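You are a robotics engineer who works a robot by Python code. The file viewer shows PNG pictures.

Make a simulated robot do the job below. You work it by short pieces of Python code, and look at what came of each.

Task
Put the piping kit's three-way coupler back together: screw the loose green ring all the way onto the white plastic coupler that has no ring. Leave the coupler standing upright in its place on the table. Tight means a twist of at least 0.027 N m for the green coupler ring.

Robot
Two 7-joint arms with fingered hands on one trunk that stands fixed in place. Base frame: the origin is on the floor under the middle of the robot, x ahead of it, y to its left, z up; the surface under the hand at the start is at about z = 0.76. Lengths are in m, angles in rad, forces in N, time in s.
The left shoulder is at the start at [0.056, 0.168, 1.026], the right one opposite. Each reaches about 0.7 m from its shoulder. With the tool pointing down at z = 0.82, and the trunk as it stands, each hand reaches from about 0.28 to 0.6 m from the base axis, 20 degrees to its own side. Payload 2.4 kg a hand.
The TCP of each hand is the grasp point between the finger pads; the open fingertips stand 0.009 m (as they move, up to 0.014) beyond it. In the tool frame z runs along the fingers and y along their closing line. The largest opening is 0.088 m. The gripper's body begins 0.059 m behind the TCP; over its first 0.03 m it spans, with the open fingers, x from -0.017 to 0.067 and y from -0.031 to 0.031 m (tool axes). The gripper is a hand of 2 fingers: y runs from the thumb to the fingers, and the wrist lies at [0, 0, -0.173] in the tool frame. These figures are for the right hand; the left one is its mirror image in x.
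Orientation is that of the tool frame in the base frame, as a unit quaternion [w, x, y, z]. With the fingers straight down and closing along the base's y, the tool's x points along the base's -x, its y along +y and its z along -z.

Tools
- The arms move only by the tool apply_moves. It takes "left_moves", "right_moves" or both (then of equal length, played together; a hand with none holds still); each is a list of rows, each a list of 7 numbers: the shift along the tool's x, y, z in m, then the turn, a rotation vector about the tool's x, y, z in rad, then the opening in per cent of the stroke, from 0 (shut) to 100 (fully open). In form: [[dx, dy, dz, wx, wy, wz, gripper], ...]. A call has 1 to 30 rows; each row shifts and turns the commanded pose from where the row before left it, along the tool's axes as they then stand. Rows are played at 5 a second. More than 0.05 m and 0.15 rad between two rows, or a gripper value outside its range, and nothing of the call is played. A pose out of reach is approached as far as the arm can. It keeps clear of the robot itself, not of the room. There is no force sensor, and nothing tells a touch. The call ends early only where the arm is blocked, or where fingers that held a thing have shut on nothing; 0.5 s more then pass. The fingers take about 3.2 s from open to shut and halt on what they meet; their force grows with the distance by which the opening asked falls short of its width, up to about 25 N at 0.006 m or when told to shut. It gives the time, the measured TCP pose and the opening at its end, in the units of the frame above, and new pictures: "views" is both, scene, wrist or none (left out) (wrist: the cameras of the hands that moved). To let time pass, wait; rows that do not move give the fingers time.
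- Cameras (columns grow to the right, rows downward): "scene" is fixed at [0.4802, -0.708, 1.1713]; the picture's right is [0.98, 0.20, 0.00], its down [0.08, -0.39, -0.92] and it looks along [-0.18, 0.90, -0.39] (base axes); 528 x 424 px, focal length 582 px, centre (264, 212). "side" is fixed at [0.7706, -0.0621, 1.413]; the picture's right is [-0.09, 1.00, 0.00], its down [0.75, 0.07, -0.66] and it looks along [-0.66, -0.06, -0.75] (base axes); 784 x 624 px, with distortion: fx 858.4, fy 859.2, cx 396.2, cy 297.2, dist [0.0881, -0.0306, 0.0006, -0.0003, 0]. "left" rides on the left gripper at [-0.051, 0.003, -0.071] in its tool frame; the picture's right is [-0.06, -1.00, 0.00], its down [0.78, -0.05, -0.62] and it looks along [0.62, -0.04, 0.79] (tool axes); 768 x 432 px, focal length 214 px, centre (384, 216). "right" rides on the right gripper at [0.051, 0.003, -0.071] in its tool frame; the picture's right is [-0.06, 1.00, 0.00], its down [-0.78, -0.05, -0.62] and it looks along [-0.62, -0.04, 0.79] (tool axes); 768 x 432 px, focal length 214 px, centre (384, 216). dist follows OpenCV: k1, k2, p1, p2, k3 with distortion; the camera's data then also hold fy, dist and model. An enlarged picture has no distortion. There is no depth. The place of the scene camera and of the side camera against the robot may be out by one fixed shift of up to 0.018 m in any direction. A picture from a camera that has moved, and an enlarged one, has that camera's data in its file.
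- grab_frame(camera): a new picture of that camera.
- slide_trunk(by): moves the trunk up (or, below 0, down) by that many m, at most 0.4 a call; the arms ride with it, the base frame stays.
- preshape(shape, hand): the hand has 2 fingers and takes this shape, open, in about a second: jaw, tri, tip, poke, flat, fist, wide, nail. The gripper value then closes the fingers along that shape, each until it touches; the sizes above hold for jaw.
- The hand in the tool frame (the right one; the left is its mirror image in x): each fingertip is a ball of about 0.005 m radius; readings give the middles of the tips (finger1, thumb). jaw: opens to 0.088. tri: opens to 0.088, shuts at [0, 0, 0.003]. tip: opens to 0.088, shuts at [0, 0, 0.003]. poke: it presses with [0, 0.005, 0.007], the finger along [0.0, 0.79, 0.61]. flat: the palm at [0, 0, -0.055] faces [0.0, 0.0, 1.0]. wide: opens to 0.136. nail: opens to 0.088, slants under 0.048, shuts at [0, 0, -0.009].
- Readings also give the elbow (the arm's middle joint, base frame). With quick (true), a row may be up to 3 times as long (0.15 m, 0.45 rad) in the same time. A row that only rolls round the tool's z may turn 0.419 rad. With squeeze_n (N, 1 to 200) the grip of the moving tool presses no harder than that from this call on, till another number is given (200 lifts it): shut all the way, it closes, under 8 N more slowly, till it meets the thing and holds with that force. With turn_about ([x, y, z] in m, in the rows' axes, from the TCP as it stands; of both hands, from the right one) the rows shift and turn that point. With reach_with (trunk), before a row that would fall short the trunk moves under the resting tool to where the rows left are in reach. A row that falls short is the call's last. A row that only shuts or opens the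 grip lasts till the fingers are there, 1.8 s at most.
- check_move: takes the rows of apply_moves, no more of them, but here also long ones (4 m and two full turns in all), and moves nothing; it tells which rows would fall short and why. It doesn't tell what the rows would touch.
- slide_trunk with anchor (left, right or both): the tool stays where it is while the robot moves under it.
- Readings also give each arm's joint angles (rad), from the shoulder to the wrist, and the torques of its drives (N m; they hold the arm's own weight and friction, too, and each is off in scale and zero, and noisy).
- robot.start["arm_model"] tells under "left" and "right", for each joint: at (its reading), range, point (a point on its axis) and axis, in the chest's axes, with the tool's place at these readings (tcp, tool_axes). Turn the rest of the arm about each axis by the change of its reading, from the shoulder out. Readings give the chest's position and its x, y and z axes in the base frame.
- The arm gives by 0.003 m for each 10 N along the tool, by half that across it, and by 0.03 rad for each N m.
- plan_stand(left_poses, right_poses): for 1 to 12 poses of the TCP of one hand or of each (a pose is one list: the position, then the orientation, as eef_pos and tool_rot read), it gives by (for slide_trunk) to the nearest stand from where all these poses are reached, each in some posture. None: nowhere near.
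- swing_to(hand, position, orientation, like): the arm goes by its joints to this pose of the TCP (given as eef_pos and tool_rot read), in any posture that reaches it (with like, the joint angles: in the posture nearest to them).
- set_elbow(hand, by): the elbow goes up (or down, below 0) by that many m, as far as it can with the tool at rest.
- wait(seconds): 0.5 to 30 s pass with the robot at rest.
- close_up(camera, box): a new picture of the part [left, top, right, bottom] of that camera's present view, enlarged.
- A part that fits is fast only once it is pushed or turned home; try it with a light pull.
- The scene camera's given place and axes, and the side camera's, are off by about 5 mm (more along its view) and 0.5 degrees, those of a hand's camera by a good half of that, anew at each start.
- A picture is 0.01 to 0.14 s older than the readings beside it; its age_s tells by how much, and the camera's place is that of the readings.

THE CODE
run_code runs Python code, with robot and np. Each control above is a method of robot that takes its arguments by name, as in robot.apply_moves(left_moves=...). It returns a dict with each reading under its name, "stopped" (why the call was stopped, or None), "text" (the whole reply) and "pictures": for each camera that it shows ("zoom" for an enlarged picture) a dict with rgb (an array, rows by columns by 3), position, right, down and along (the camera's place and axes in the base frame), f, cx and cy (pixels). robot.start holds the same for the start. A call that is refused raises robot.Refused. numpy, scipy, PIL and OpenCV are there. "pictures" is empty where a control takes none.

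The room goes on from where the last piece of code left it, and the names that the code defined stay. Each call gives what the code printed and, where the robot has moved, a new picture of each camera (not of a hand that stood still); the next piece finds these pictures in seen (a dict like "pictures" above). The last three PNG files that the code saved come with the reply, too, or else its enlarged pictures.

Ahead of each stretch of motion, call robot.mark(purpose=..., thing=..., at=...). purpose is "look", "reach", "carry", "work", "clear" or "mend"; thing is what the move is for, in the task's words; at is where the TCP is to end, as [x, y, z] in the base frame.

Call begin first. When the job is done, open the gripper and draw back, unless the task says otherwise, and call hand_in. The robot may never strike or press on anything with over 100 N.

Request:
begin()

```text
The code runs in /workdir/runs/start0.
clock: 0.0
left_eef_pos: [0.3552, 0.0441, 1.0343]
left_tool_rot: [-0.001, 0.0, 1.0, 0.002]
left_width: 0.088
left_shape: jaw
left_fingertips: [[-0.0006, 0.0491, 0.0031], [0.0001, -0.0496, 0.003]]
left_joint angles: [1.948, 0.454, -1.161, 1.787, -1.227, 2.009, -0.113]
left_joint torques: [8.22, 0.16, 3.08, -0.61, -0.02, 0.01, -0.04]
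left_elbow: [0.3012, 0.2643, 1.0962]
right_eef_pos: [0.3129, -0.2709, 0.9781]
right_tool_rot: [-0.001, 0.0, 1.0, 0.0]
right_width: 0.088
right_shape: jaw
right_fingertips: [[-0.0007, 0.0493, 0.0044], [0.0004, -0.0494, 0.0022]]
right_joint angles: [1.717, 1.321, -1.047, 2.129, -1.272, 2.011, 2.445]
right_joint torques: [4.8, -0.02, 3.23, -0.33, 0.02, 0.02, 0.06]
right_elbow: [0.1454, -0.4245, 1.0397]
trunk travel left (down, up): [-0.257, 0.593]
chest position: [0.0393, -0.0006, 1.0282]
chest axes: [[0.9893, 0.0003, -0.1456], [-0.0002, 1.0, 0.001], [0.1456, -0.001, 0.9893]]
at 0 s; pictures: scene, right, left, side
```

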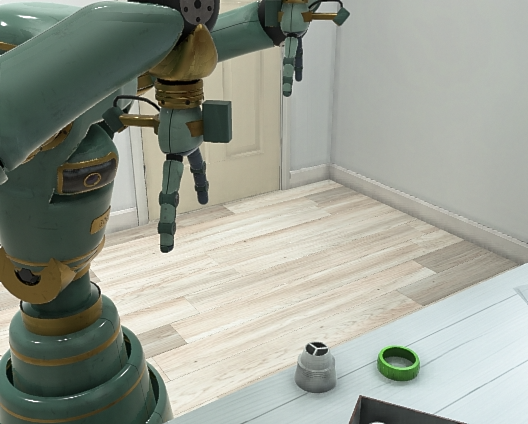

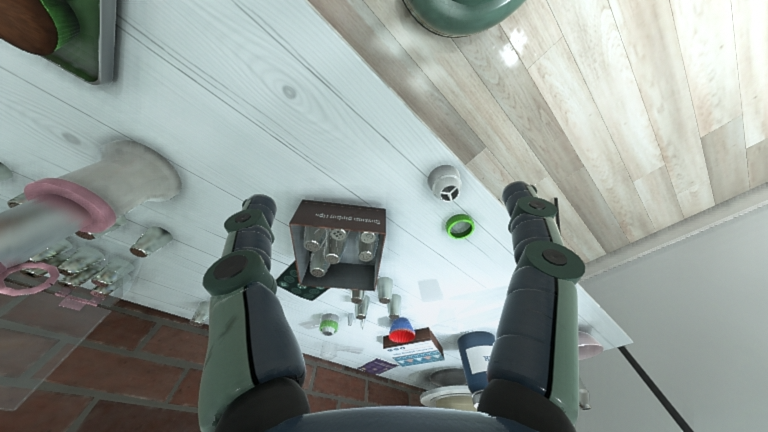

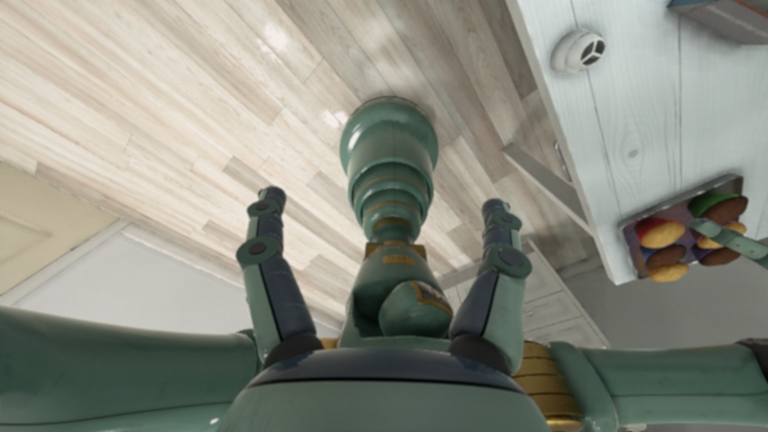

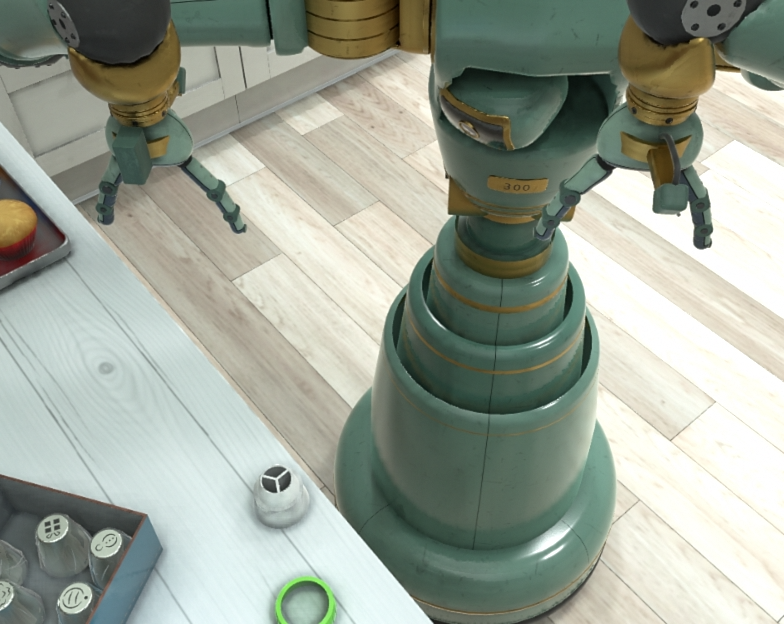

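```python
from PIL import Image
import cv2, json
print(robot.start.keys())
print(robot.start['arm_model'])
P=robot.start['pictures']
for k,v in P.items():
    print(k,{a:(b if a!='rgb' else b.shape) for a,b in v.items()})
z1=robot.close_up(camera='scene',box=[280,325,430,405])
z2=robot.close_up(camera='side',box=[230,450,350,540])
z3=robot.close_up(camera='side',box=[250,550,360,624])
for z in (z1,z2,z3):
    print({a:(b if a!='rgb' else b.shape) for a,b in z['pictures']['zoom'].items()})
    print(z['text'])
```

```text
dict_keys(['stopped', 'text', 'clock', 'left_eef_pos', 'left_tool_rot', 'left_width', 'left_shape', 'left_fingertips', 'left_joint angles', 'left_joint torques', 'left_elbow', 'right_eef_pos', 'right_tool_rot', 'right_width', 'right_shape', 'right_fingertips', 'right_joint angles', 'right_joint torques', 'right_elbow', 'trunk travel left (down, up)', 'chest position', 'chest axes', 'pictures', 'arm_model'])
{'left': {'at': [1.94814, 0.45326, -1.16029, 1.78809, -1.22627, 2.00957, -0.11397], 'range': [[-1.15192, 2.96706], [-0.40143, 2.56563], [-2.56563, 2.56563], [0.03491, 2.51327], [-2.86234, 2.86234], [-2.00713, 2.00713], [-3.00197, 3.00197]], 'point': [[0.0163, 0.1048, -0.0001], [0.0163, 0.1689, -0.0002], [0.084, 0.2044, 0.0269], [0.2482, 0.2647, 0.1044], [0.275, 0.1998, 0.1513], [0.2817, 0.0473, 0.2254], [0.2898, 0.0472, 0.171]], 'axis': [[-0.0002, -1.0, 0.001], [-0.3718, 0.001, 0.9283], [-0.8346, -0.4382, -0.3338], [0.5031, -0.3597, -0.7858], [-0.0391, 0.8989, -0.4364], [0.9825, 0.1142, 0.147], [-0.1481, 0.001, 0.989]], 'slides': [False, False, False, False, False, False, False], 'tcp': [0.3073, 0.0471, 0.0542], 'tool_axes': [[-0.989, -0.0004, -0.1481], [-0.0003, 1.0, -0.0011], [0.1481, -0.001, -0.989]]}, 'right': {'at': [1.71758, 1.32139, -1.04755,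 2.12983, -1.27252, 2.00992, 2.44573], 'range': [[-1.15192, 2.96706], [-0.40143, 2.56563], [-2.56563, 2.56563], [0.03491, 2.51327], [-2.86234, 2.86234], [-2.00713, 2.00713], [-3.00197, 3.00197]], 'point': [[0.0163, -0.1027, 0.0001], [0.0163, -0.1667, 0.0002], [0.0361, -0.2454, 0.0033], [0.103, -0.4229, 0.0275], [0.1605, -0.3868, 0.0777], [0.2472, -0.2687, 0.1634], [0.2553, -0.2688, 0.109]], 'axis': [[-0.0002, -1.0, 0.001], [0.1497, -0.001, -0.9887], [0.2439, -0.9691, 0.038], [-0.6085, -0.1224, 0.7841], [0.5108, 0.6957, 0.5051], [-0.7593, 0.6406, -0.1145], [0.1478, -0.0016, -0.989]], 'slides': [False, False, False, False, False, False, False], 'tcp': [0.2727, -0.269, -0.0077], 'tool_axes': [[-0.989, -0.0006, -0.1478], [-0.0004, 1.0, -0.0016], [0.1478, -0.0016, -0.989]]}}
scene {'position': array([ 0.4802, -0.708 ,  1.1713]), 'right': array([0.9805, 0.1964, 0.    ]), 'down': array([ 0.0776, -0.3872, -0.9187]), 'along': array([-0.1804,  0.9008, -0.3949]), 'f': 582.5, 'cx': 264.0, 'cy': 212.0, 'age_s': 0.039, 'rgb': (424, 528, 3)}
right {'position': array([ 0.2599, -0.2693,  1.0506]), 'right': array([ 6.25e-02,  9.98e-01, -9.00e-04]), 'down': array([ 0.7856, -0.0486,  0.6168]), 'along': array([ 0.6155, -0.0392, -0.7871]), 'f': 213.7, 'cx': 384.0, 'cy': 216.0, 'age_s': 0.033, 'rgb': (432, 768, 3)}
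left {'position': array([0.4062, 0.0495, 1.1049]), 'right': array([ 0.0622, -0.998 , -0.001 ]), 'down': array([-0.7826, -0.0494,  0.6205]), 'along': array([-0.6193, -0.0378, -0.7842]), 'f': 213.7, 'cx': 384.0, 'cy': 216.0, 'age_s': 0.028, 'rgb': (432, 768, 3)}
side {'position': array([ 0.7706, -0.0621,  1.413 ]), 'right': array([-0.0894,  0.996 ,  0.    ]), 'down': array([ 0.748 ,  0.0671, -0.6603]), 'along': array([-0.6576, -0.059 , -0.751 ]), 'f': 858.4, 'cx': 396.2, 'cy': 297.2, 'fy': 859.2, 'dist': array([ 0.0881, -0.0306,  0.0006, -0.0003,  0.    ]), 'model': 'radial', 'age_s': 0.038, 'rgb': (624, 784, 3)}
{'position': array([ 0.4802, -0.708 ,  1.1713]), 'right': array([0.9805, 0.1964, 0.    ]), 'down': array([ 0.0776, -0.3872, -0.9187]), 'along': array([-0.1804,  0.9008, -0.3949]), 'f': 2050.3, 'cx': -56.3, 'cy': -322.2, 'age_s': 0.039, 'rgb': (424, 528, 3)}
3.52 times; it has an f, cx and cy of its own
{'position': array([ 0.7706, -0.0621,  1.413 ]), 'right': array([-0.0894,  0.996 ,  0.    ]), 'down': array([ 0.748 ,  0.0671, -0.6603]), 'along': array([-0.6576, -0.059 , -0.751 ]), 'f': 5638.2, 'cx': 1085.0, 'cy': -974.2, 'age_s': 0.038, 'rgb': (630, 784, 3)}
6.57 times; it has an f, cx and cy of its own
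{'position': array([ 0.7706, -0.0621,  1.413 ]), 'right': array([-0.0894,  0.996 ,  0.    ]), 'down': array([ 0.748 ,  0.0671, -0.6603]), 'along': array([-0.6576, -0.059 , -0.751 ]), 'f': 6174.2, 'cx': 1040.9, 'cy': -1707.4, 'age_s': 0.038, 'rgb': (630, 784, 3)}
7.19 times; it has an f, cx and cy of its own
at 0 s; pictures: 002_zoom.png, 003_zoom.png, 004_zoom.png
```

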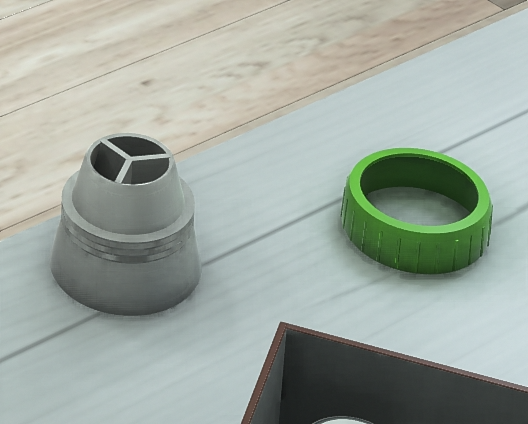

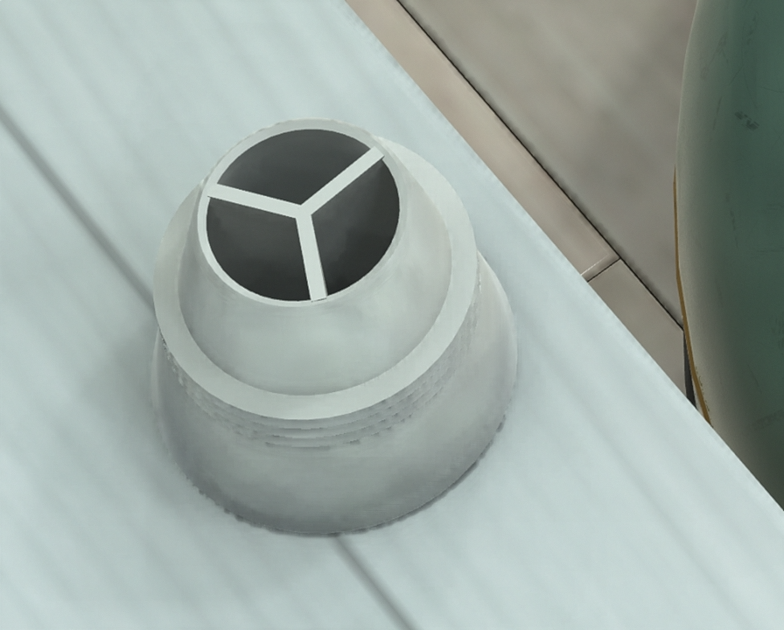

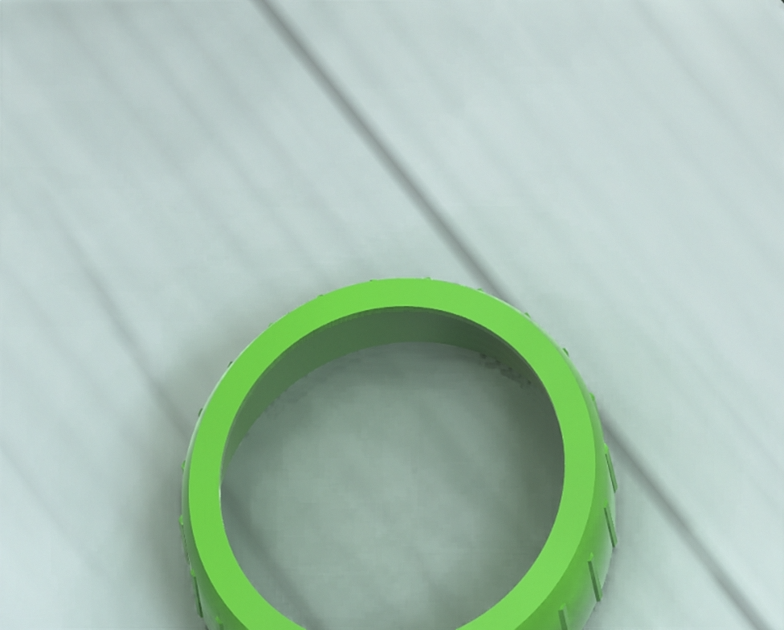

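```python
Z={}
Z['sc_all']=z1['pictures']['zoom'];Z['sd_c']=z2['pictures']['zoom'];Z['sd_r']=z3['pictures']['zoom']
def cu(cam,box):
    return robot.close_up(camera=cam,box=box)['pictures']['zoom']
Z['sc_c']=cu('scene',[272,332,360,402])
Z['sc_r']=cu('scene',[355,328,443,398])
Z['r0']=cu('right',[385,160,525,245])
Z['l0']=cu('left',[515,10,643,90])
Image.fromarray(np.hstack([cv2.resize(Z[k]['rgb'],None,fx=1.5,fy=1.5,interpolation=cv2.INTER_CUBIC) for k in('sc_c','sc_r')])).save('a.png')
Image.fromarray(Z['r0']['rgb']).save('b.png')
Image.fromarray(Z['l0']['rgb']).save('c.png')
```

```text
at 0 s; pictures: a.png, b.png, c.png
```

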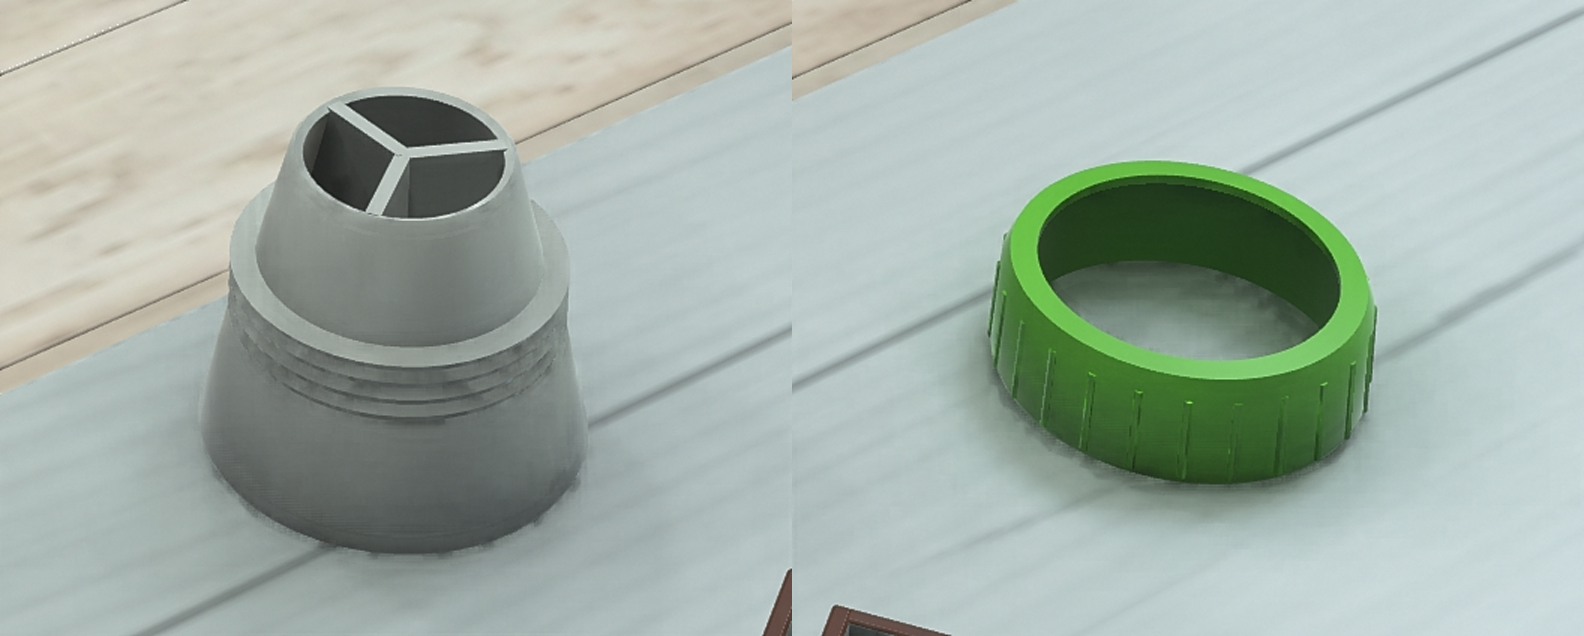

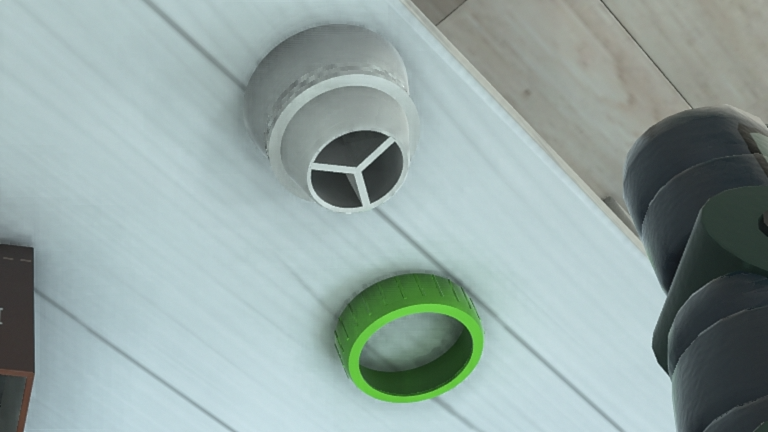

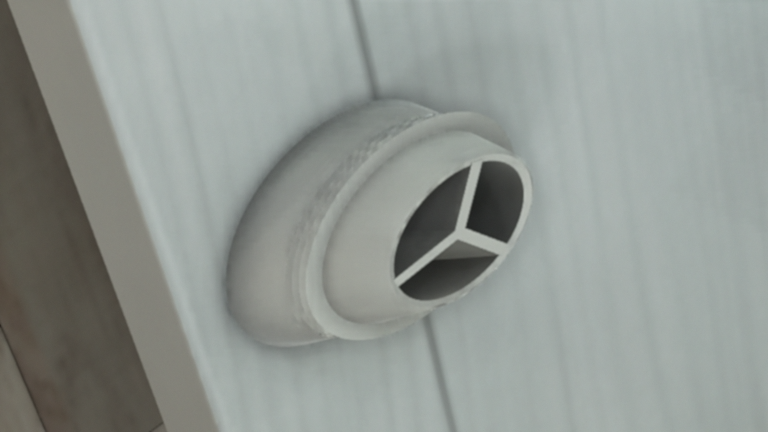

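```python
from scipy.spatial.transform import Rotation as Rot
from scipy.optimize import least_squares
np.set_printoptions(precision=4,suppress=True,linewidth=160)
def ray(c,u,v):
    d=c['along']+c['right']*(u-c['cx'])/c['f']+c['down']*(v-c['cy'])/c['f']
    return np.array(c['position']),d/np.linalg.norm(d)
def proj(c,p):
    q=np.atleast_2d(p)-c['position']
    z=q@c['along']
    return np.stack([c['cx']+c['f']*(q@c['right'])/z,c['cy']+c['f']*(q@c['down'])/z],1)
def tri(rs):
    A=np.zeros((3,3));b=np.zeros(3)
    for o,d in rs:
        M=np.eye(3)-np.outer(d,d);A+=M;b+=M@o
    p=np.linalg.solve(A,b)
    return p,[ (np.eye(3)-np.outer(d,d))@(p-o) for o,d in rs]
def onz(c,u,v,z):
    o,d=ray(c,u,v);return o+d*(z-o[2])/d[2]
rs={'sc':ray(Z['sc_c'],402/1.5,152/1.5),'sd':ray(Z['sd_c'],303,211),'r':ray(Z['r0'],357,170.5),'l':ray(Z['l0'],460.5,233)}
for ks in (['sc','sd'],['r','l'],['sc','sd','r','l']):
    print(ks,tri([rs[k] for k in ks]))
```

```text
['sc', 'sd'] (array([ 0.4322, -0.1904,  0.7911]), [array([-0.0021,  0.0006,  0.001 ]), array([ 0.0021, -0.0006, -0.001 ])])
['r', 'l'] (array([ 0.418 , -0.1885,  0.8015]), [array([-0.0026,  0.0014, -0.0012]), array([ 0.0026, -0.0014,  0.0012])])
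['sc', 'sd', 'r', 'l'] (array([ 0.4264, -0.1901,  0.7915]), [array([-0.0078,  0.0005,  0.0016]), array([-0.0026,  0.0002,  0.0014]), array([-0.0005, -0.0032, -0.0013]), array([ 0.0108,  0.0026, -0.0017])])
at 0 s; pictures: none, as the robot has not moved
```

```python
def RQ(q): return Rot.from_quat([q[1],q[2],q[3],q[0]])
def QR(R):
    q=R.as_quat();return [q[3],q[0],q[1],q[2]]
S=robot.start
def tips(S,h):
    return np.array(S[h+'_eef_pos'])+RQ(S[h+'_tool_rot']).apply(np.array(S[h+'_fingertips']))
def draw(c,pts,rad=None,col=(255,0,0),img=None):
    im=c['rgb'].copy() if img is None else img
    for p in np.atleast_2d(pts):
        u,v=proj(c,p)[0]
        cv2.drawMarker(im,(int(round(u)),int(round(v))),col,cv2.MARKER_CROSS,8,1)
        if rad: cv2.circle(im,(int(round(u)),int(round(v))),int(rad*c['f']/((p-c['position'])@c['along'])),col,1)
    return im
Z['sc_rf']=cu('scene',[110,140,260,260])
Z['sd_rf']=cu('side',[85,130,265,260])
Z['sd_lf']=cu('side',[525,130,725,270])
Z['sc_lf']=cu('scene',[245,25,345,105])
Image.fromarray(np.hstack([draw(Z['sc_rf'],tips(S,'right'),.005),draw(Z['sc_lf'],tips(S,'left'),.005)])).resize((1584,636),Image.BICUBIC).save('a.png')
Image.fromarray(draw(Z['sd_rf'],tips(S,'right'),.005)).save('b.png')
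Image.fromarray(draw(Z['sd_lf'],tips(S,'left'),.005)).save('c.png')
```

```text
at 0 s; pictures: a.png, b.png, c.png
```

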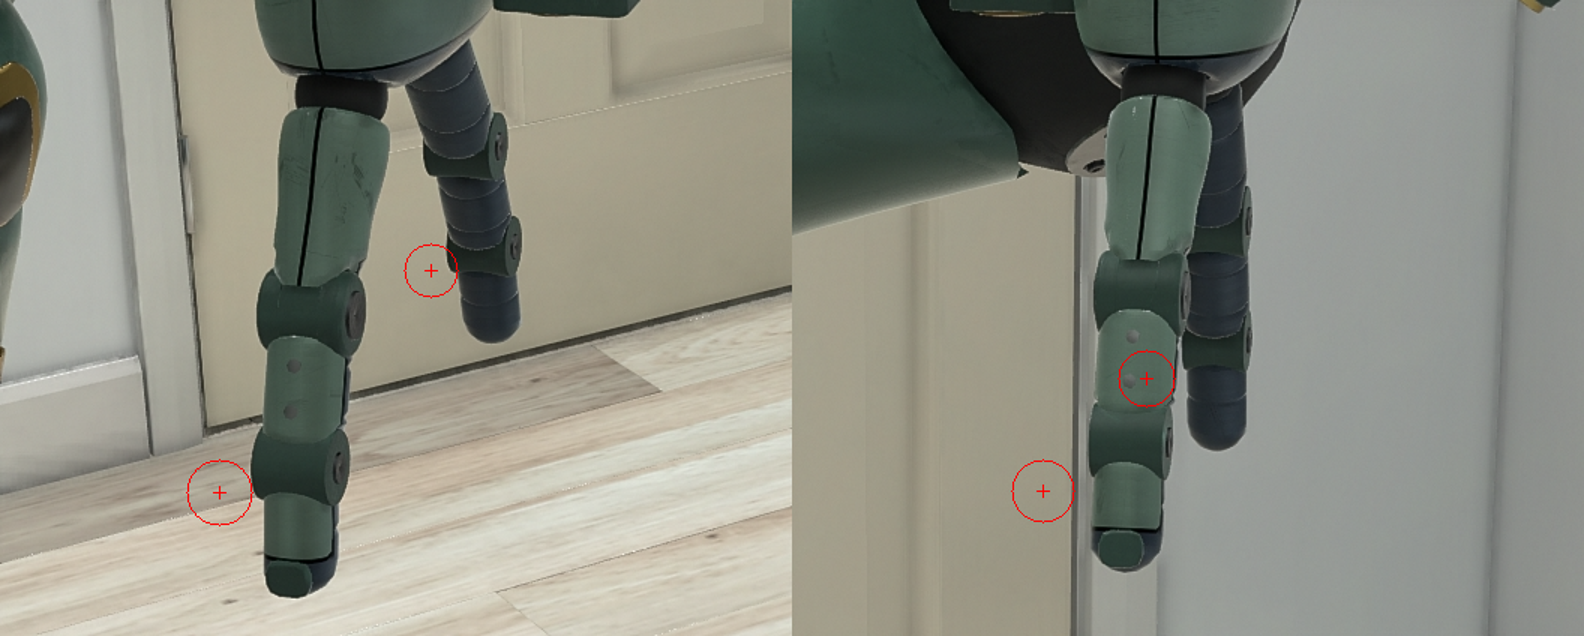

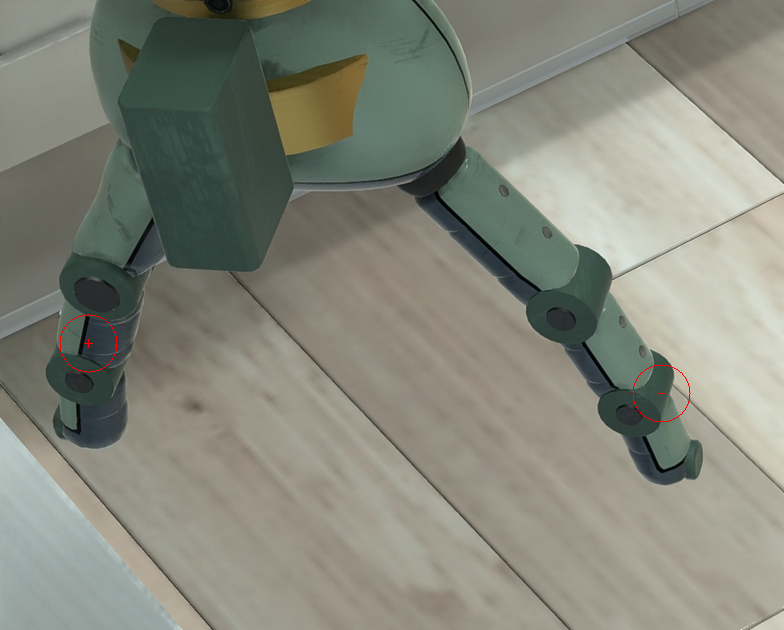

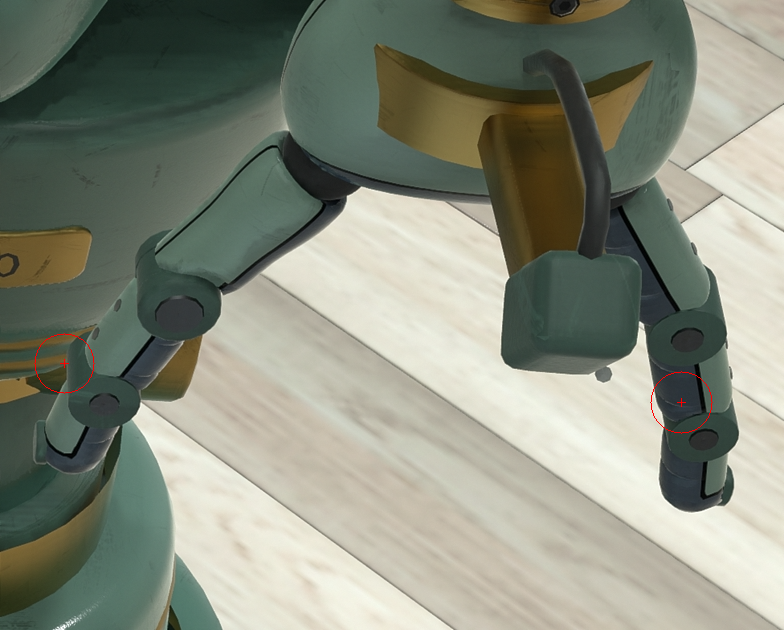

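```python
Z['r_t']=cu('right',[190,175,318,247]);Z['r_f']=cu('right',[460,160,588,232])
Z['l_a']=cu('left',[205,165,333,237]);Z['l_b']=cu('left',[435,175,563,247])
Image.fromarray(np.vstack([np.hstack([draw(Z[k],tips(S,'right'),.0055) for k in('r_t','r_f')]),np.hstack([draw(Z[k],tips(S,'left'),.0055) for k in('l_a','l_b')])])).save('a.png')
```

```text
at 0 s; pictures: a.png
```

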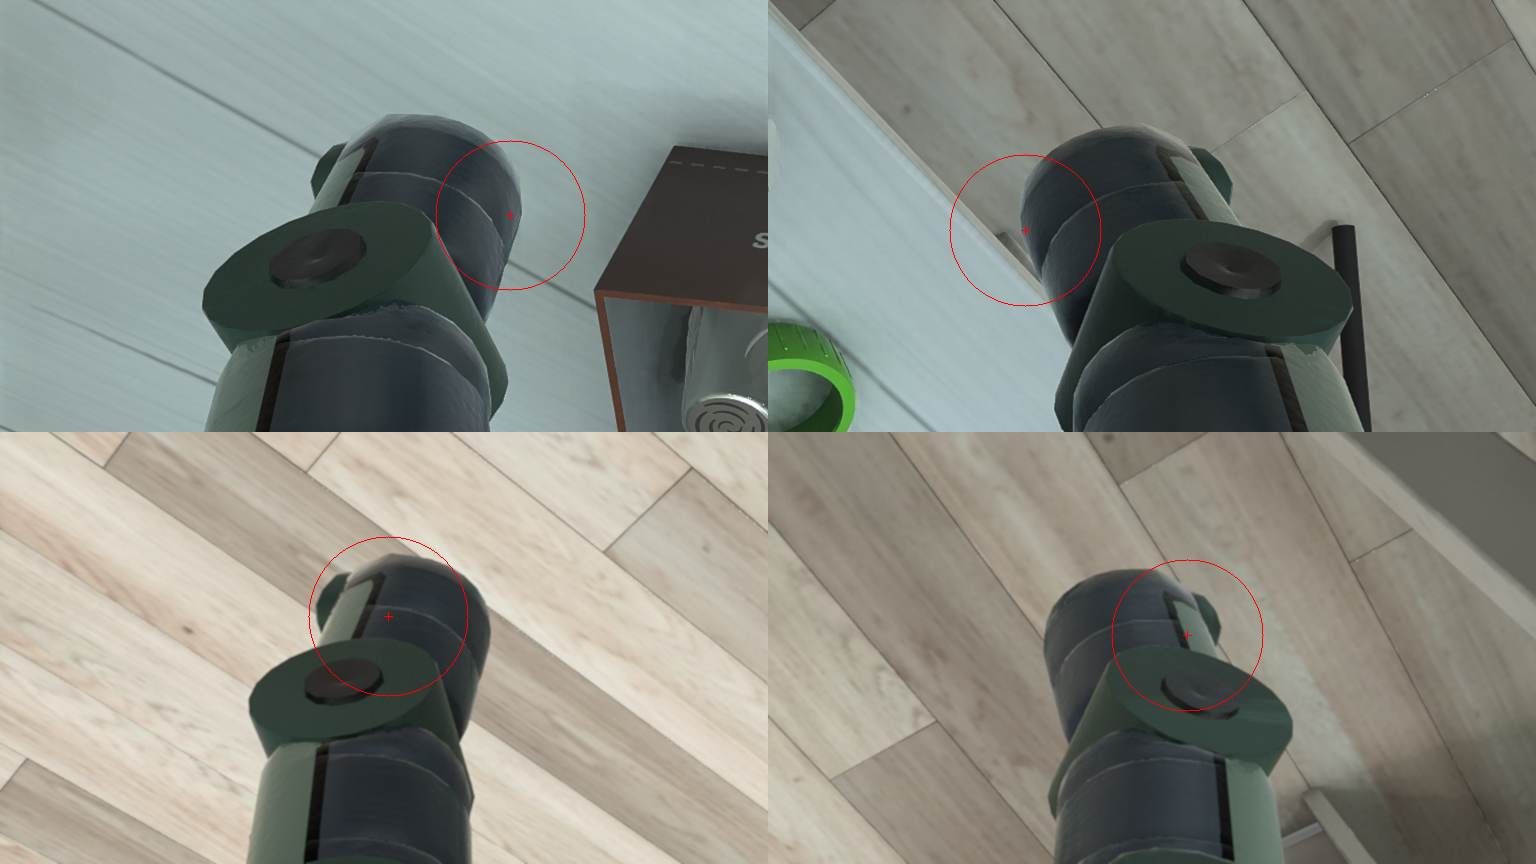

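```python
from scipy.ndimage import map_coordinates, gaussian_filter
CAMS=['scene','side','right','left']
def camname(k):
    return {'sc':'scene','sd':'side'}.get(k[:2], 'right' if k[0]=='r' else 'left')
def corr(c,x):
    # x: shift (right,down,along) and rotvec in the camera's own axes
    B=np.stack([c['right'],c['down'],c['along']],1)
    U,_,Vt=np.linalg.svd(B);B=U@Vt
    B2=B@Rot.from_rotvec(x[3:6]).as_matrix()
    d=dict(c);d['position']=np.array(c['position'])+B@x[:3];d['right'],d['down'],d['along']=B2.T
    return d
TIPS=np.array([[0,.0492,.003],[0,-.0496,.003]])
def ntips(S,h): return np.array(S[h+'_eef_pos'])+RQ(S[h+'_tool_rot']).apply(TIPS)
rt,lt=ntips(S,'right'),ntips(S,'left')
known=[('sc_rf',rt[0],(492/1.5,315/1.5),3),('sc_rf',rt[1],(302/1.5,561/1.5),3),
('sc_lf',lt[0],((1217-792)/1.5,421/1.5),3),('sc_lf',lt[1],((1127-792)/1.5,538/1.5),3),
('sd_rf',rt[1],(95,416),4),('sd_rf',rt[0],(666,454),4),('sd_lf',lt[1],(77,442),4),('sd_lf',lt[0],(692,478),4),
('r_t',rt[1],(425,199),6),('r_f',rt[0],(351,210),6),('l_a',lt[0],(408,196),6),('l_b',lt[1],(358,209),6)]
free={'ctop':[('sc_c',(402/1.5,152/1.5)),('sd_c',(303,211)),('r0',(357,170.5)),('l0',(460.5,233))]}
a=lambda L:[(u/1.5,v/1.5) for u,v in L]
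b=lambda L:[((u-792)/1.5,v/1.5) for u,v in L]
circ={'rin':{'sc_r':b([(1037,248),(1150,175),(1341,290),(1230,359),(1100,328),(1280,212)]),'sd_r':[(220,490),(410,306),(565,460),(305,629),(458,629)],'r0':[(359,362),(425,312),(473,345),(405,395)]},
'rout':{'sc_r':b([(1009,245),(1150,160),(1369,290),(1230,379)]),'sd_r':[(188,495),(410,278),(597,460)],'r0':[(349,365),(425,303),(483,342),(400,403)]},
'rbot':{'sc_r':b([(1220,484),(1100,458),(1320,460),(1030,413)]),'r0':[(420,273),(365,289),(462,286)]},
'cth':{'sc_c':a([(230,250),(425,367),(570,275),(300,334),(520,341)]),'sd_c':[(154,280),(310,420),(478,260),(200,380),(430,372)],'r0':[(268,150),(355,74),(300,93)],'l0':[(308,290),(460,112),(360,340),(365,165)]},
'cbot':{'sc_c':a([(415,553),(300,532),(530,523),(230,483)]),'sd_c':[(320,535),(220,507),(450,488),(518,360)],'r0':[(335,24),(270,52),(390,44)],'l0':[(227,280),(280,346),(300,138),(385,100)]}}
def unpack(x):
    cal={n:x[6*i:6*i+6] for i,n in enumerate(CAMS)}
    g=dict(zip(['cx','cy','rx','ry','z0','hc','hth','hr','rin','rout','rbot','cth','cbot'],x[27:40]))
    return cal,x[24:27],g
def cdef(g):
    return {'rin':([g['rx'],g['ry'],g['z0']+g['hr']],g['rin']),'rout':([g['rx'],g['ry'],g['z0']+g['hr']],g['rout']),'rbot':([g['rx'],g['ry'],g['z0']],g['rbot']),
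    'cth':([g['cx'],g['cy'],g['z0']+g['hth']],g['cth']),'cbot':([g['cx'],g['cy'],g['z0']],g['cbot'])}
TH=np.linspace(0,2*np.pi,361)
def cpts(ctr,r,th=TH): return np.array(ctr)+r*np.stack([np.cos(th),np.sin(th),0*th],1)
def cdist(c,ctr,r,uv):
    q=proj(c,cpts(ctr,r));uv=np.array(uv,float)
    m=(q[1:]+q[:-1])/2;t=q[1:]-q[:-1];n=np.stack([t[:,1],-t[:,0]],1);n/=np.linalg.norm(n,axis=1)[:,None]
    i=np.argmin(((uv[:,None]-m[None])**2).sum(2),1)
    return ((uv-m[i])*n[i]).sum(1)
def res(x):
    cal,sh,g=unpack(x);out=[]
    C=lambda k:corr(Z[k],cal[camname(k)])
    for k,p,uv,s in known: out+=list((proj(C(k),p)[0]-uv)/s)
    for k,uv in free['ctop']: out+=list((proj(C(k),[g['cx'],g['cy'],g['z0']+g['hc']])[0]-uv)/1.5)
    D=cdef(g)
    for n in circ:
        for k,uv in circ[n].items(): out+=list(cdist(C(k),*D[n],uv)/2.5)
    for n in CAMS:
        c=P[n];B=np.stack([c['right'],c['down'],c['along']],1)
        if n in('scene','side'):
            out+=list((cal[n][:3]-B.T@sh)/[.004,.004,.009])+list(cal[n][3:]/.007)
        else: out+=list(cal[n][:3]/[.0022,.0022,.005])+list(cal[n][3:]/.0045)
    out+=list(sh/.012)
    return np.array(out)
x0=np.r_[np.zeros(27),.42,-.19,.49,-.15,.76,.045,.03,.014,.017,.021,.023,.02,.023]
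sol=least_squares(res,x0,x_scale=.001,diff_step=None)
CAL,sh,G=unpack(sol.x)
sd=np.sqrt(np.diag(np.linalg.inv(sol.jac.T@sol.jac)))
print(CAL,sh);print({k:(round(v,4),round(s,4)) for (k,v),s in zip(G.items(),sd[27:])});print(np.round(sol.fun,1))
```

```text
{'scene': array([-0.013 , -0.0102,  0.0047, -0.002 ,  0.0009, -0.0018]), 'side': array([ 0.0002, -0.0132,  0.0018, -0.0014, -0.0027, -0.0026]), 'right': array([ 0.0004,  0.0011,  0.0102,  0.0071,  0.0021, -0.0012]), 'left': array([ 0.001 ,  0.0002, -0.0056,  0.0039,  0.0045, -0.0035])} [-0.0117  0.0005  0.0078]
{'cx': (np.float64(0.4216), np.float64(0.0006)), 'cy': (np.float64(-0.1915), np.float64(0.0005)), 'rx': (np.float64(0.5095), np.float64(0.0007)), 'ry': (np.float64(-0.1554), np.float64(0.0006)), 'z0': (np.float64(0.7616), np.float64(0.0011)), 'hc': (np.float64(0.0394), np.float64(0.0005)), 'hth': (np.float64(0.0244), np.float64(0.0005)), 'hr': (np.float64(0.0145), np.float64(0.0005)), 'rin': (np.float64(0.0182), np.float64(0.0001)), 'rout': (np.float64(0.0216), np.float64(0.0001)), 'rbot': (np.float64(0.0227), np.float64(0.0005)), 'cth': (np.float64(0.0202), np.float64(0.0001)), 'cbot': (np.float64(0.0234), np.float64(0.0002))}
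[ 0.6 -0.4 -0.5  0.   0.1  0.  -0.3  0.6 -0.1  0.2  0.6  0.1 -0.7 -0.5  0.7  0.1  0.1  0.2 -0.3  0.4  0.2  0.3 -0.2 -0.   0.9 -0.3  0.5  0.6  0.1  0.1  0.4
 -0.3 -0.1 -0.1 -0.   0.5  0.5  1.1 -0.  -0.5  0.  -0.2 -0.1  0.1  0.3  0.   0.1 -0.3  0.2  0.   0.  -0.1  0.3 -0.1  0.2 -0.1  0.3 -0.3 -0.3  0.3 -0.2  0.5
  0.2  0.1 -0.6  0.2 -0.6 -0.1  1.3 -0.2 -0.2 -0.4 -0.1  1.3 -1.3 -0.3  0.  -0.3  0.2  0.1  0.   0.6 -0.2 -0.1 -0.3  0.5 -0.3 -0.4  0.1  0.   0.4  0.5  0.4
  0.4  0.2 -0.7 -0.  -0.4 -0.5  0.6 -0.3  0.1 -0.3 -0.3  0.2  0.  -0.2 -0.4 -0.4  0.2  0.5  2.   1.6  0.5 -0.3  0.4  0.1 -1.1  0.9  1.  -0.8 -1.   0.   0.7]
at 0 s; pictures: none, as the robot has not moved
```

```python
def CC(c,name): return corr(c,CAL[name])
def poly(im,c,pts,col=(255,0,0),s=1):
    q=proj(c,pts)*s
    cv2.polylines(im,[np.round((q-0.5*0)*16).astype(np.int32)],False,col,1,cv2.LINE_AA,4)
def up(c,s): return np.ascontiguousarray(cv2.resize(c['rgb'],None,fx=s,fy=s,interpolation=cv2.INTER_CUBIC))
z0=G['z0'];Cc=np.array([G['cx'],G['cy'],z0]);Rg=np.array([G['rx'],G['ry'],z0])
ims=[]
for k in('sc_c','sc_r'):
    c=CC(Z[k],'scene');im=up(c,1.5)
    for n,(ct,r) in cdef(G).items(): poly(im,c,cpts(ct,r),s=1.5)
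    poly(im,c,cpts(Cc+[0,0,.016],.0202),(0,0,255),1.5)
    poly(im,c,cpts(Cc+[0,0,G['hth']],.017),(0,0,255),1.5)
    poly(im,c,cpts(Cc+[0,0,G['hc']],.013),(0,0,255),1.5)
    ims.append(im)
Image.fromarray(np.hstack(ims)).save('a.png')
sc=CC(P['scene'],'scene');rc=CC(P['right'],'right');lc=CC(P['left'],'left')
print('edge',onz(sc,170,420,z0),onz(sc,527,263,z0),onz(rc,308,0,z0),onz(rc,633,343,z0))
Z['sd_full']=cu('side',[0,200,530,624])
sdc=CC(Z['sd_full'],'side')
Image.fromarray(sdc['rgb']).save('b.png')
# top-down map from right camera
xs=np.arange(0.8,0.1,-.001);ys=np.arange(0.15,-0.65,-.001)
X,Y=np.meshgrid(xs,ys,indexing='ij')
q=proj(rc,np.stack([X.ravel(),Y.ravel(),0*X.ravel()+z0],1)).reshape(X.shape+(2,)).astype(np.float32)
Image.fromarray(cv2.remap(rc['rgb'],q[...,0],q[...,1],cv2.INTER_LINEAR)).save('c.png')
print('box corner',tri([ray(CC(Z['sc_all'],'scene'),281,323),ray(CC(Z['r0'],'right'),34,372)]))
```

```text
edge [ 0.2879 -0.2823  0.7616] [0.7027 0.1343 0.7616] [ 0.2251 -0.3381  0.7616] [1.0233 0.4528 0.7616]
box corner (array([ 0.4695, -0.2786,  0.8204]), [array([-0., -0., -0.]), array([0., 0., 0.])])
at 0 s; pictures: a.png, b.png, c.png
```

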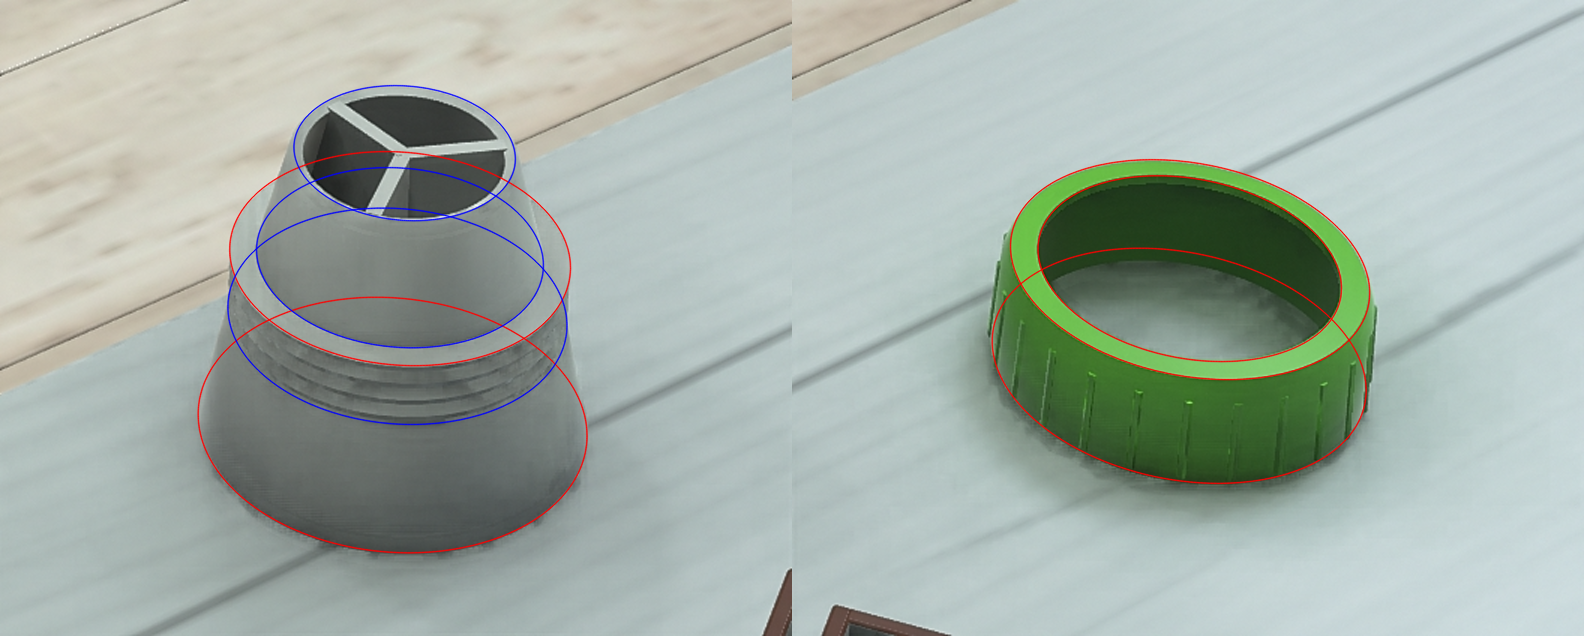

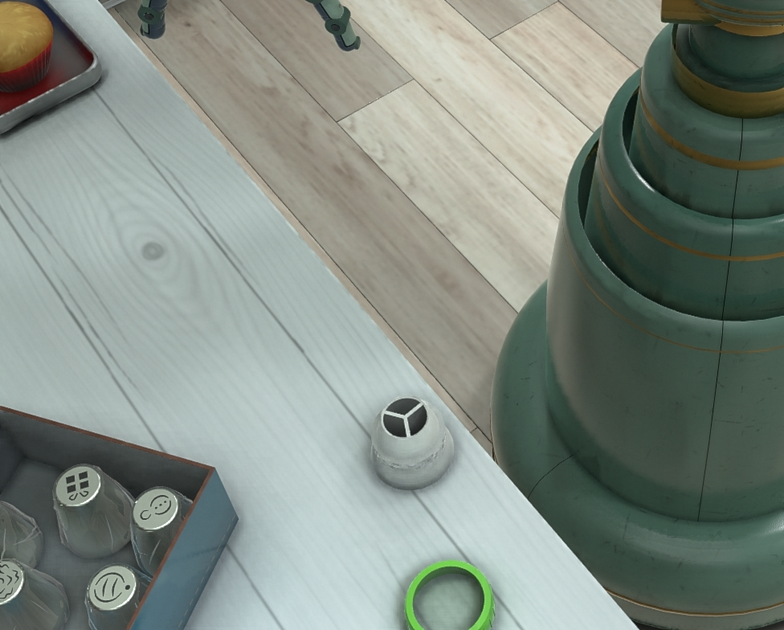

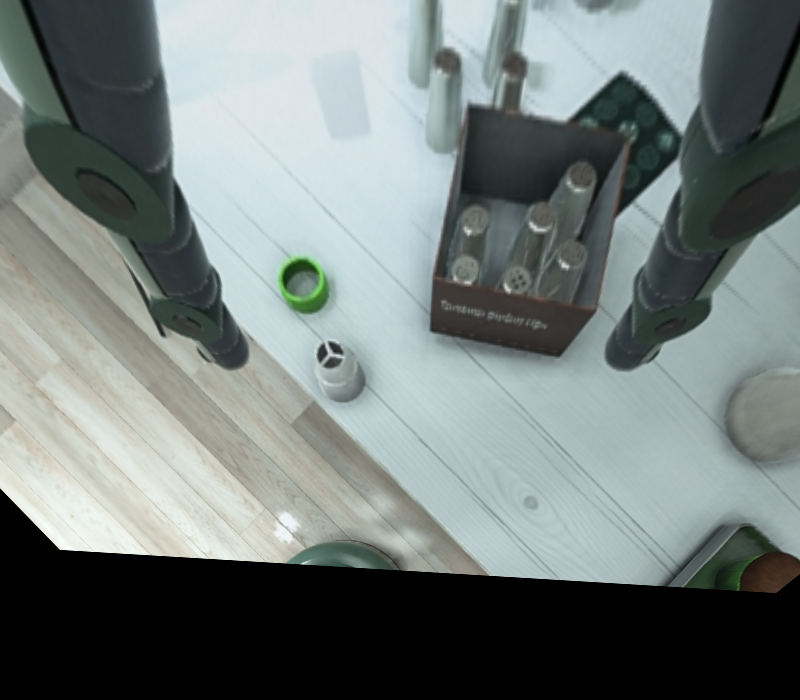

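```python
DOWN=RQ([0,0,1,0])
def Rdown(roll): return DOWN*Rot.from_rotvec([0,0,roll])   # roll>0: clockwise from above
def Rleft(az,tilt):
    z=np.array([np.cos(az)*np.cos(tilt),np.sin(az)*np.cos(tilt),-np.sin(tilt)]);y=np.array([-np.sin(az),np.cos(az),0]);x=np.cross(y,z)
    return Rot.from_matrix(np.stack([x,y,z],1))
def rows_from(p0,R0,poses):
    out=[];p,R=np.array(p0),R0
    for q,Q,g in poses:
        out.append([*map(float,R.inv().apply(np.array(q)-p)),*map(float,(R.inv()*Q).as_rotvec()),float(g)]);p,R=np.array(q),Q
    return out
def slerp(A,B,t): return A*Rot.from_rotvec((A.inv()*B).as_rotvec()*t)
def bez(pts,t):
    pts=[np.array(p,float) for p in pts]
    while len(pts)>1: pts=[a*(1-t)+b*t for a,b in zip(pts,pts[1:])]
    return pts[0]
ease=lambda t:t*t*(3-2*t)
def pose(S,h): return np.array(S[h+'_eef_pos']),RQ(S[h+'_tool_rot'])
RL=Rleft(np.radians(-45),np.radians(4));zl=RL.apply([0,0,1])
Lg=Cc+[0,0,.0075];Lpre=Lg-zl*.035+[0,0,.004]
pl,Rl0=pose(S,'left');pr,Rr0=pose(S,'right')
N=30;roll1=-4.35
Rpre=Rg+[0,0,.045]
lp=[(bez([pl,pl+[0,-.04,-.12],Lpre-zl*.07+[0,0,.01],Lpre],ease(t)),slerp(Rl0,RL,ease(min(1,t*1.15))),100-20*t) for t in np.arange(1,N+1)/N]
rp=[(bez([pr,pr+[.08,.03,-.03],Rpre+[0,0,.09],Rpre],ease(t)),Rdown(roll1*t),100-28*t) for t in np.arange(1,N+1)/N]
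LR=rows_from(pl,Rl0,lp);RR=rows_from(pr,Rr0,rp)
print(robot.check_move(left_moves=LR,right_moves=RR)['text'])
top=Cc+[0,0,.028]
print(robot.plan_stand(left_poses=[[*Lg,*QR(RL)]],right_poses=[[*top,*QR(Rdown(0))]])['text'])
# coarse whole-job test
lp2=lp[4::5]+[(Lg,RL,52)]*17
rp2=rp[4::5]+[(Rg+[0,0,.012],Rdown(-4.71),52),(Rg+[0,0,.06],Rdown(-4.8),52),(Cc+[0,0,.06],Rdown(-5.0),52),(top,Rdown(-5.0),52)]+[(top,Rdown(-5.0+.43*i),52) for i in range(1,14)]
r=robot.check_move(left_moves=rows_from(pl,Rl0,lp2),right_moves=rows_from(pr,Rr0,rp2));print(r)
```

```text
left hand would fall short: row 17, 18, 19, 20, 21, 22, 23, 24, 25, 26 (row 17: joint 5 at its end (1 is at the shoulder); short by 0.02 m and 0.105 rad; another posture of the arm reaches the last pose; with reach_with the robot looks for a place from which the rows are in reach)
left fingertips at the last pose, as now bent (base frame): [[0.432, -0.133, 0.778], [0.363, -0.203, 0.778]]
right fingertips at the last pose, as now bent (base frame): [[0.553, -0.172, 0.805], [0.462, -0.137, 0.806]]
by: -0.1
{'stopped': None, 'text': 'left hand would fall short: row 4, 5, 6, 7, 8, 9, 10, 11, 12, 13, 14, 15, 16, 17, 18, 19, 20, 21, 22, 23 (row 4: joint 5 at its end (1 is at the shoulder); short by 0.068 m and 0.332 rad; another posture of the arm reaches the last pose; with reach_with the robot looks for a place from which the rows are in reach)\nleft fingertips at the last pose, as now bent (base frame): [[0.458, -0.158, 0.772], [0.388, -0.228, 0.772]]\nright fingertips at the last pose, as now bent (base frame): [[0.447, -0.15, 0.787], [0.392, -0.231, 0.788]]', 'left hand would fall short': 'row 4, 5, 6, 7, 8, 9, 10, 11, 12, 13, 14, 15, 16, 17, 18, 19, 20, 21, 22, 23 (row 4: joint 5 at its end (1 is at the shoulder); short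 by 0.068 m and 0.332 rad; another posture of the arm reaches the last pose; with reach_with the robot looks for a place from which the rows are in reach)', 'left fingertips at the last pose, as now bent (base frame)': [[0.458, -0.158, 0.772], [0.388, -0.228, 0.772]], 'right fingertips at the last pose, as now bent (base frame)': [[0.447, -0.15, 0.787], [0.392, -0.231, 0.788]], 'pictures': {}}
at 0 s; pictures: scene, side
```

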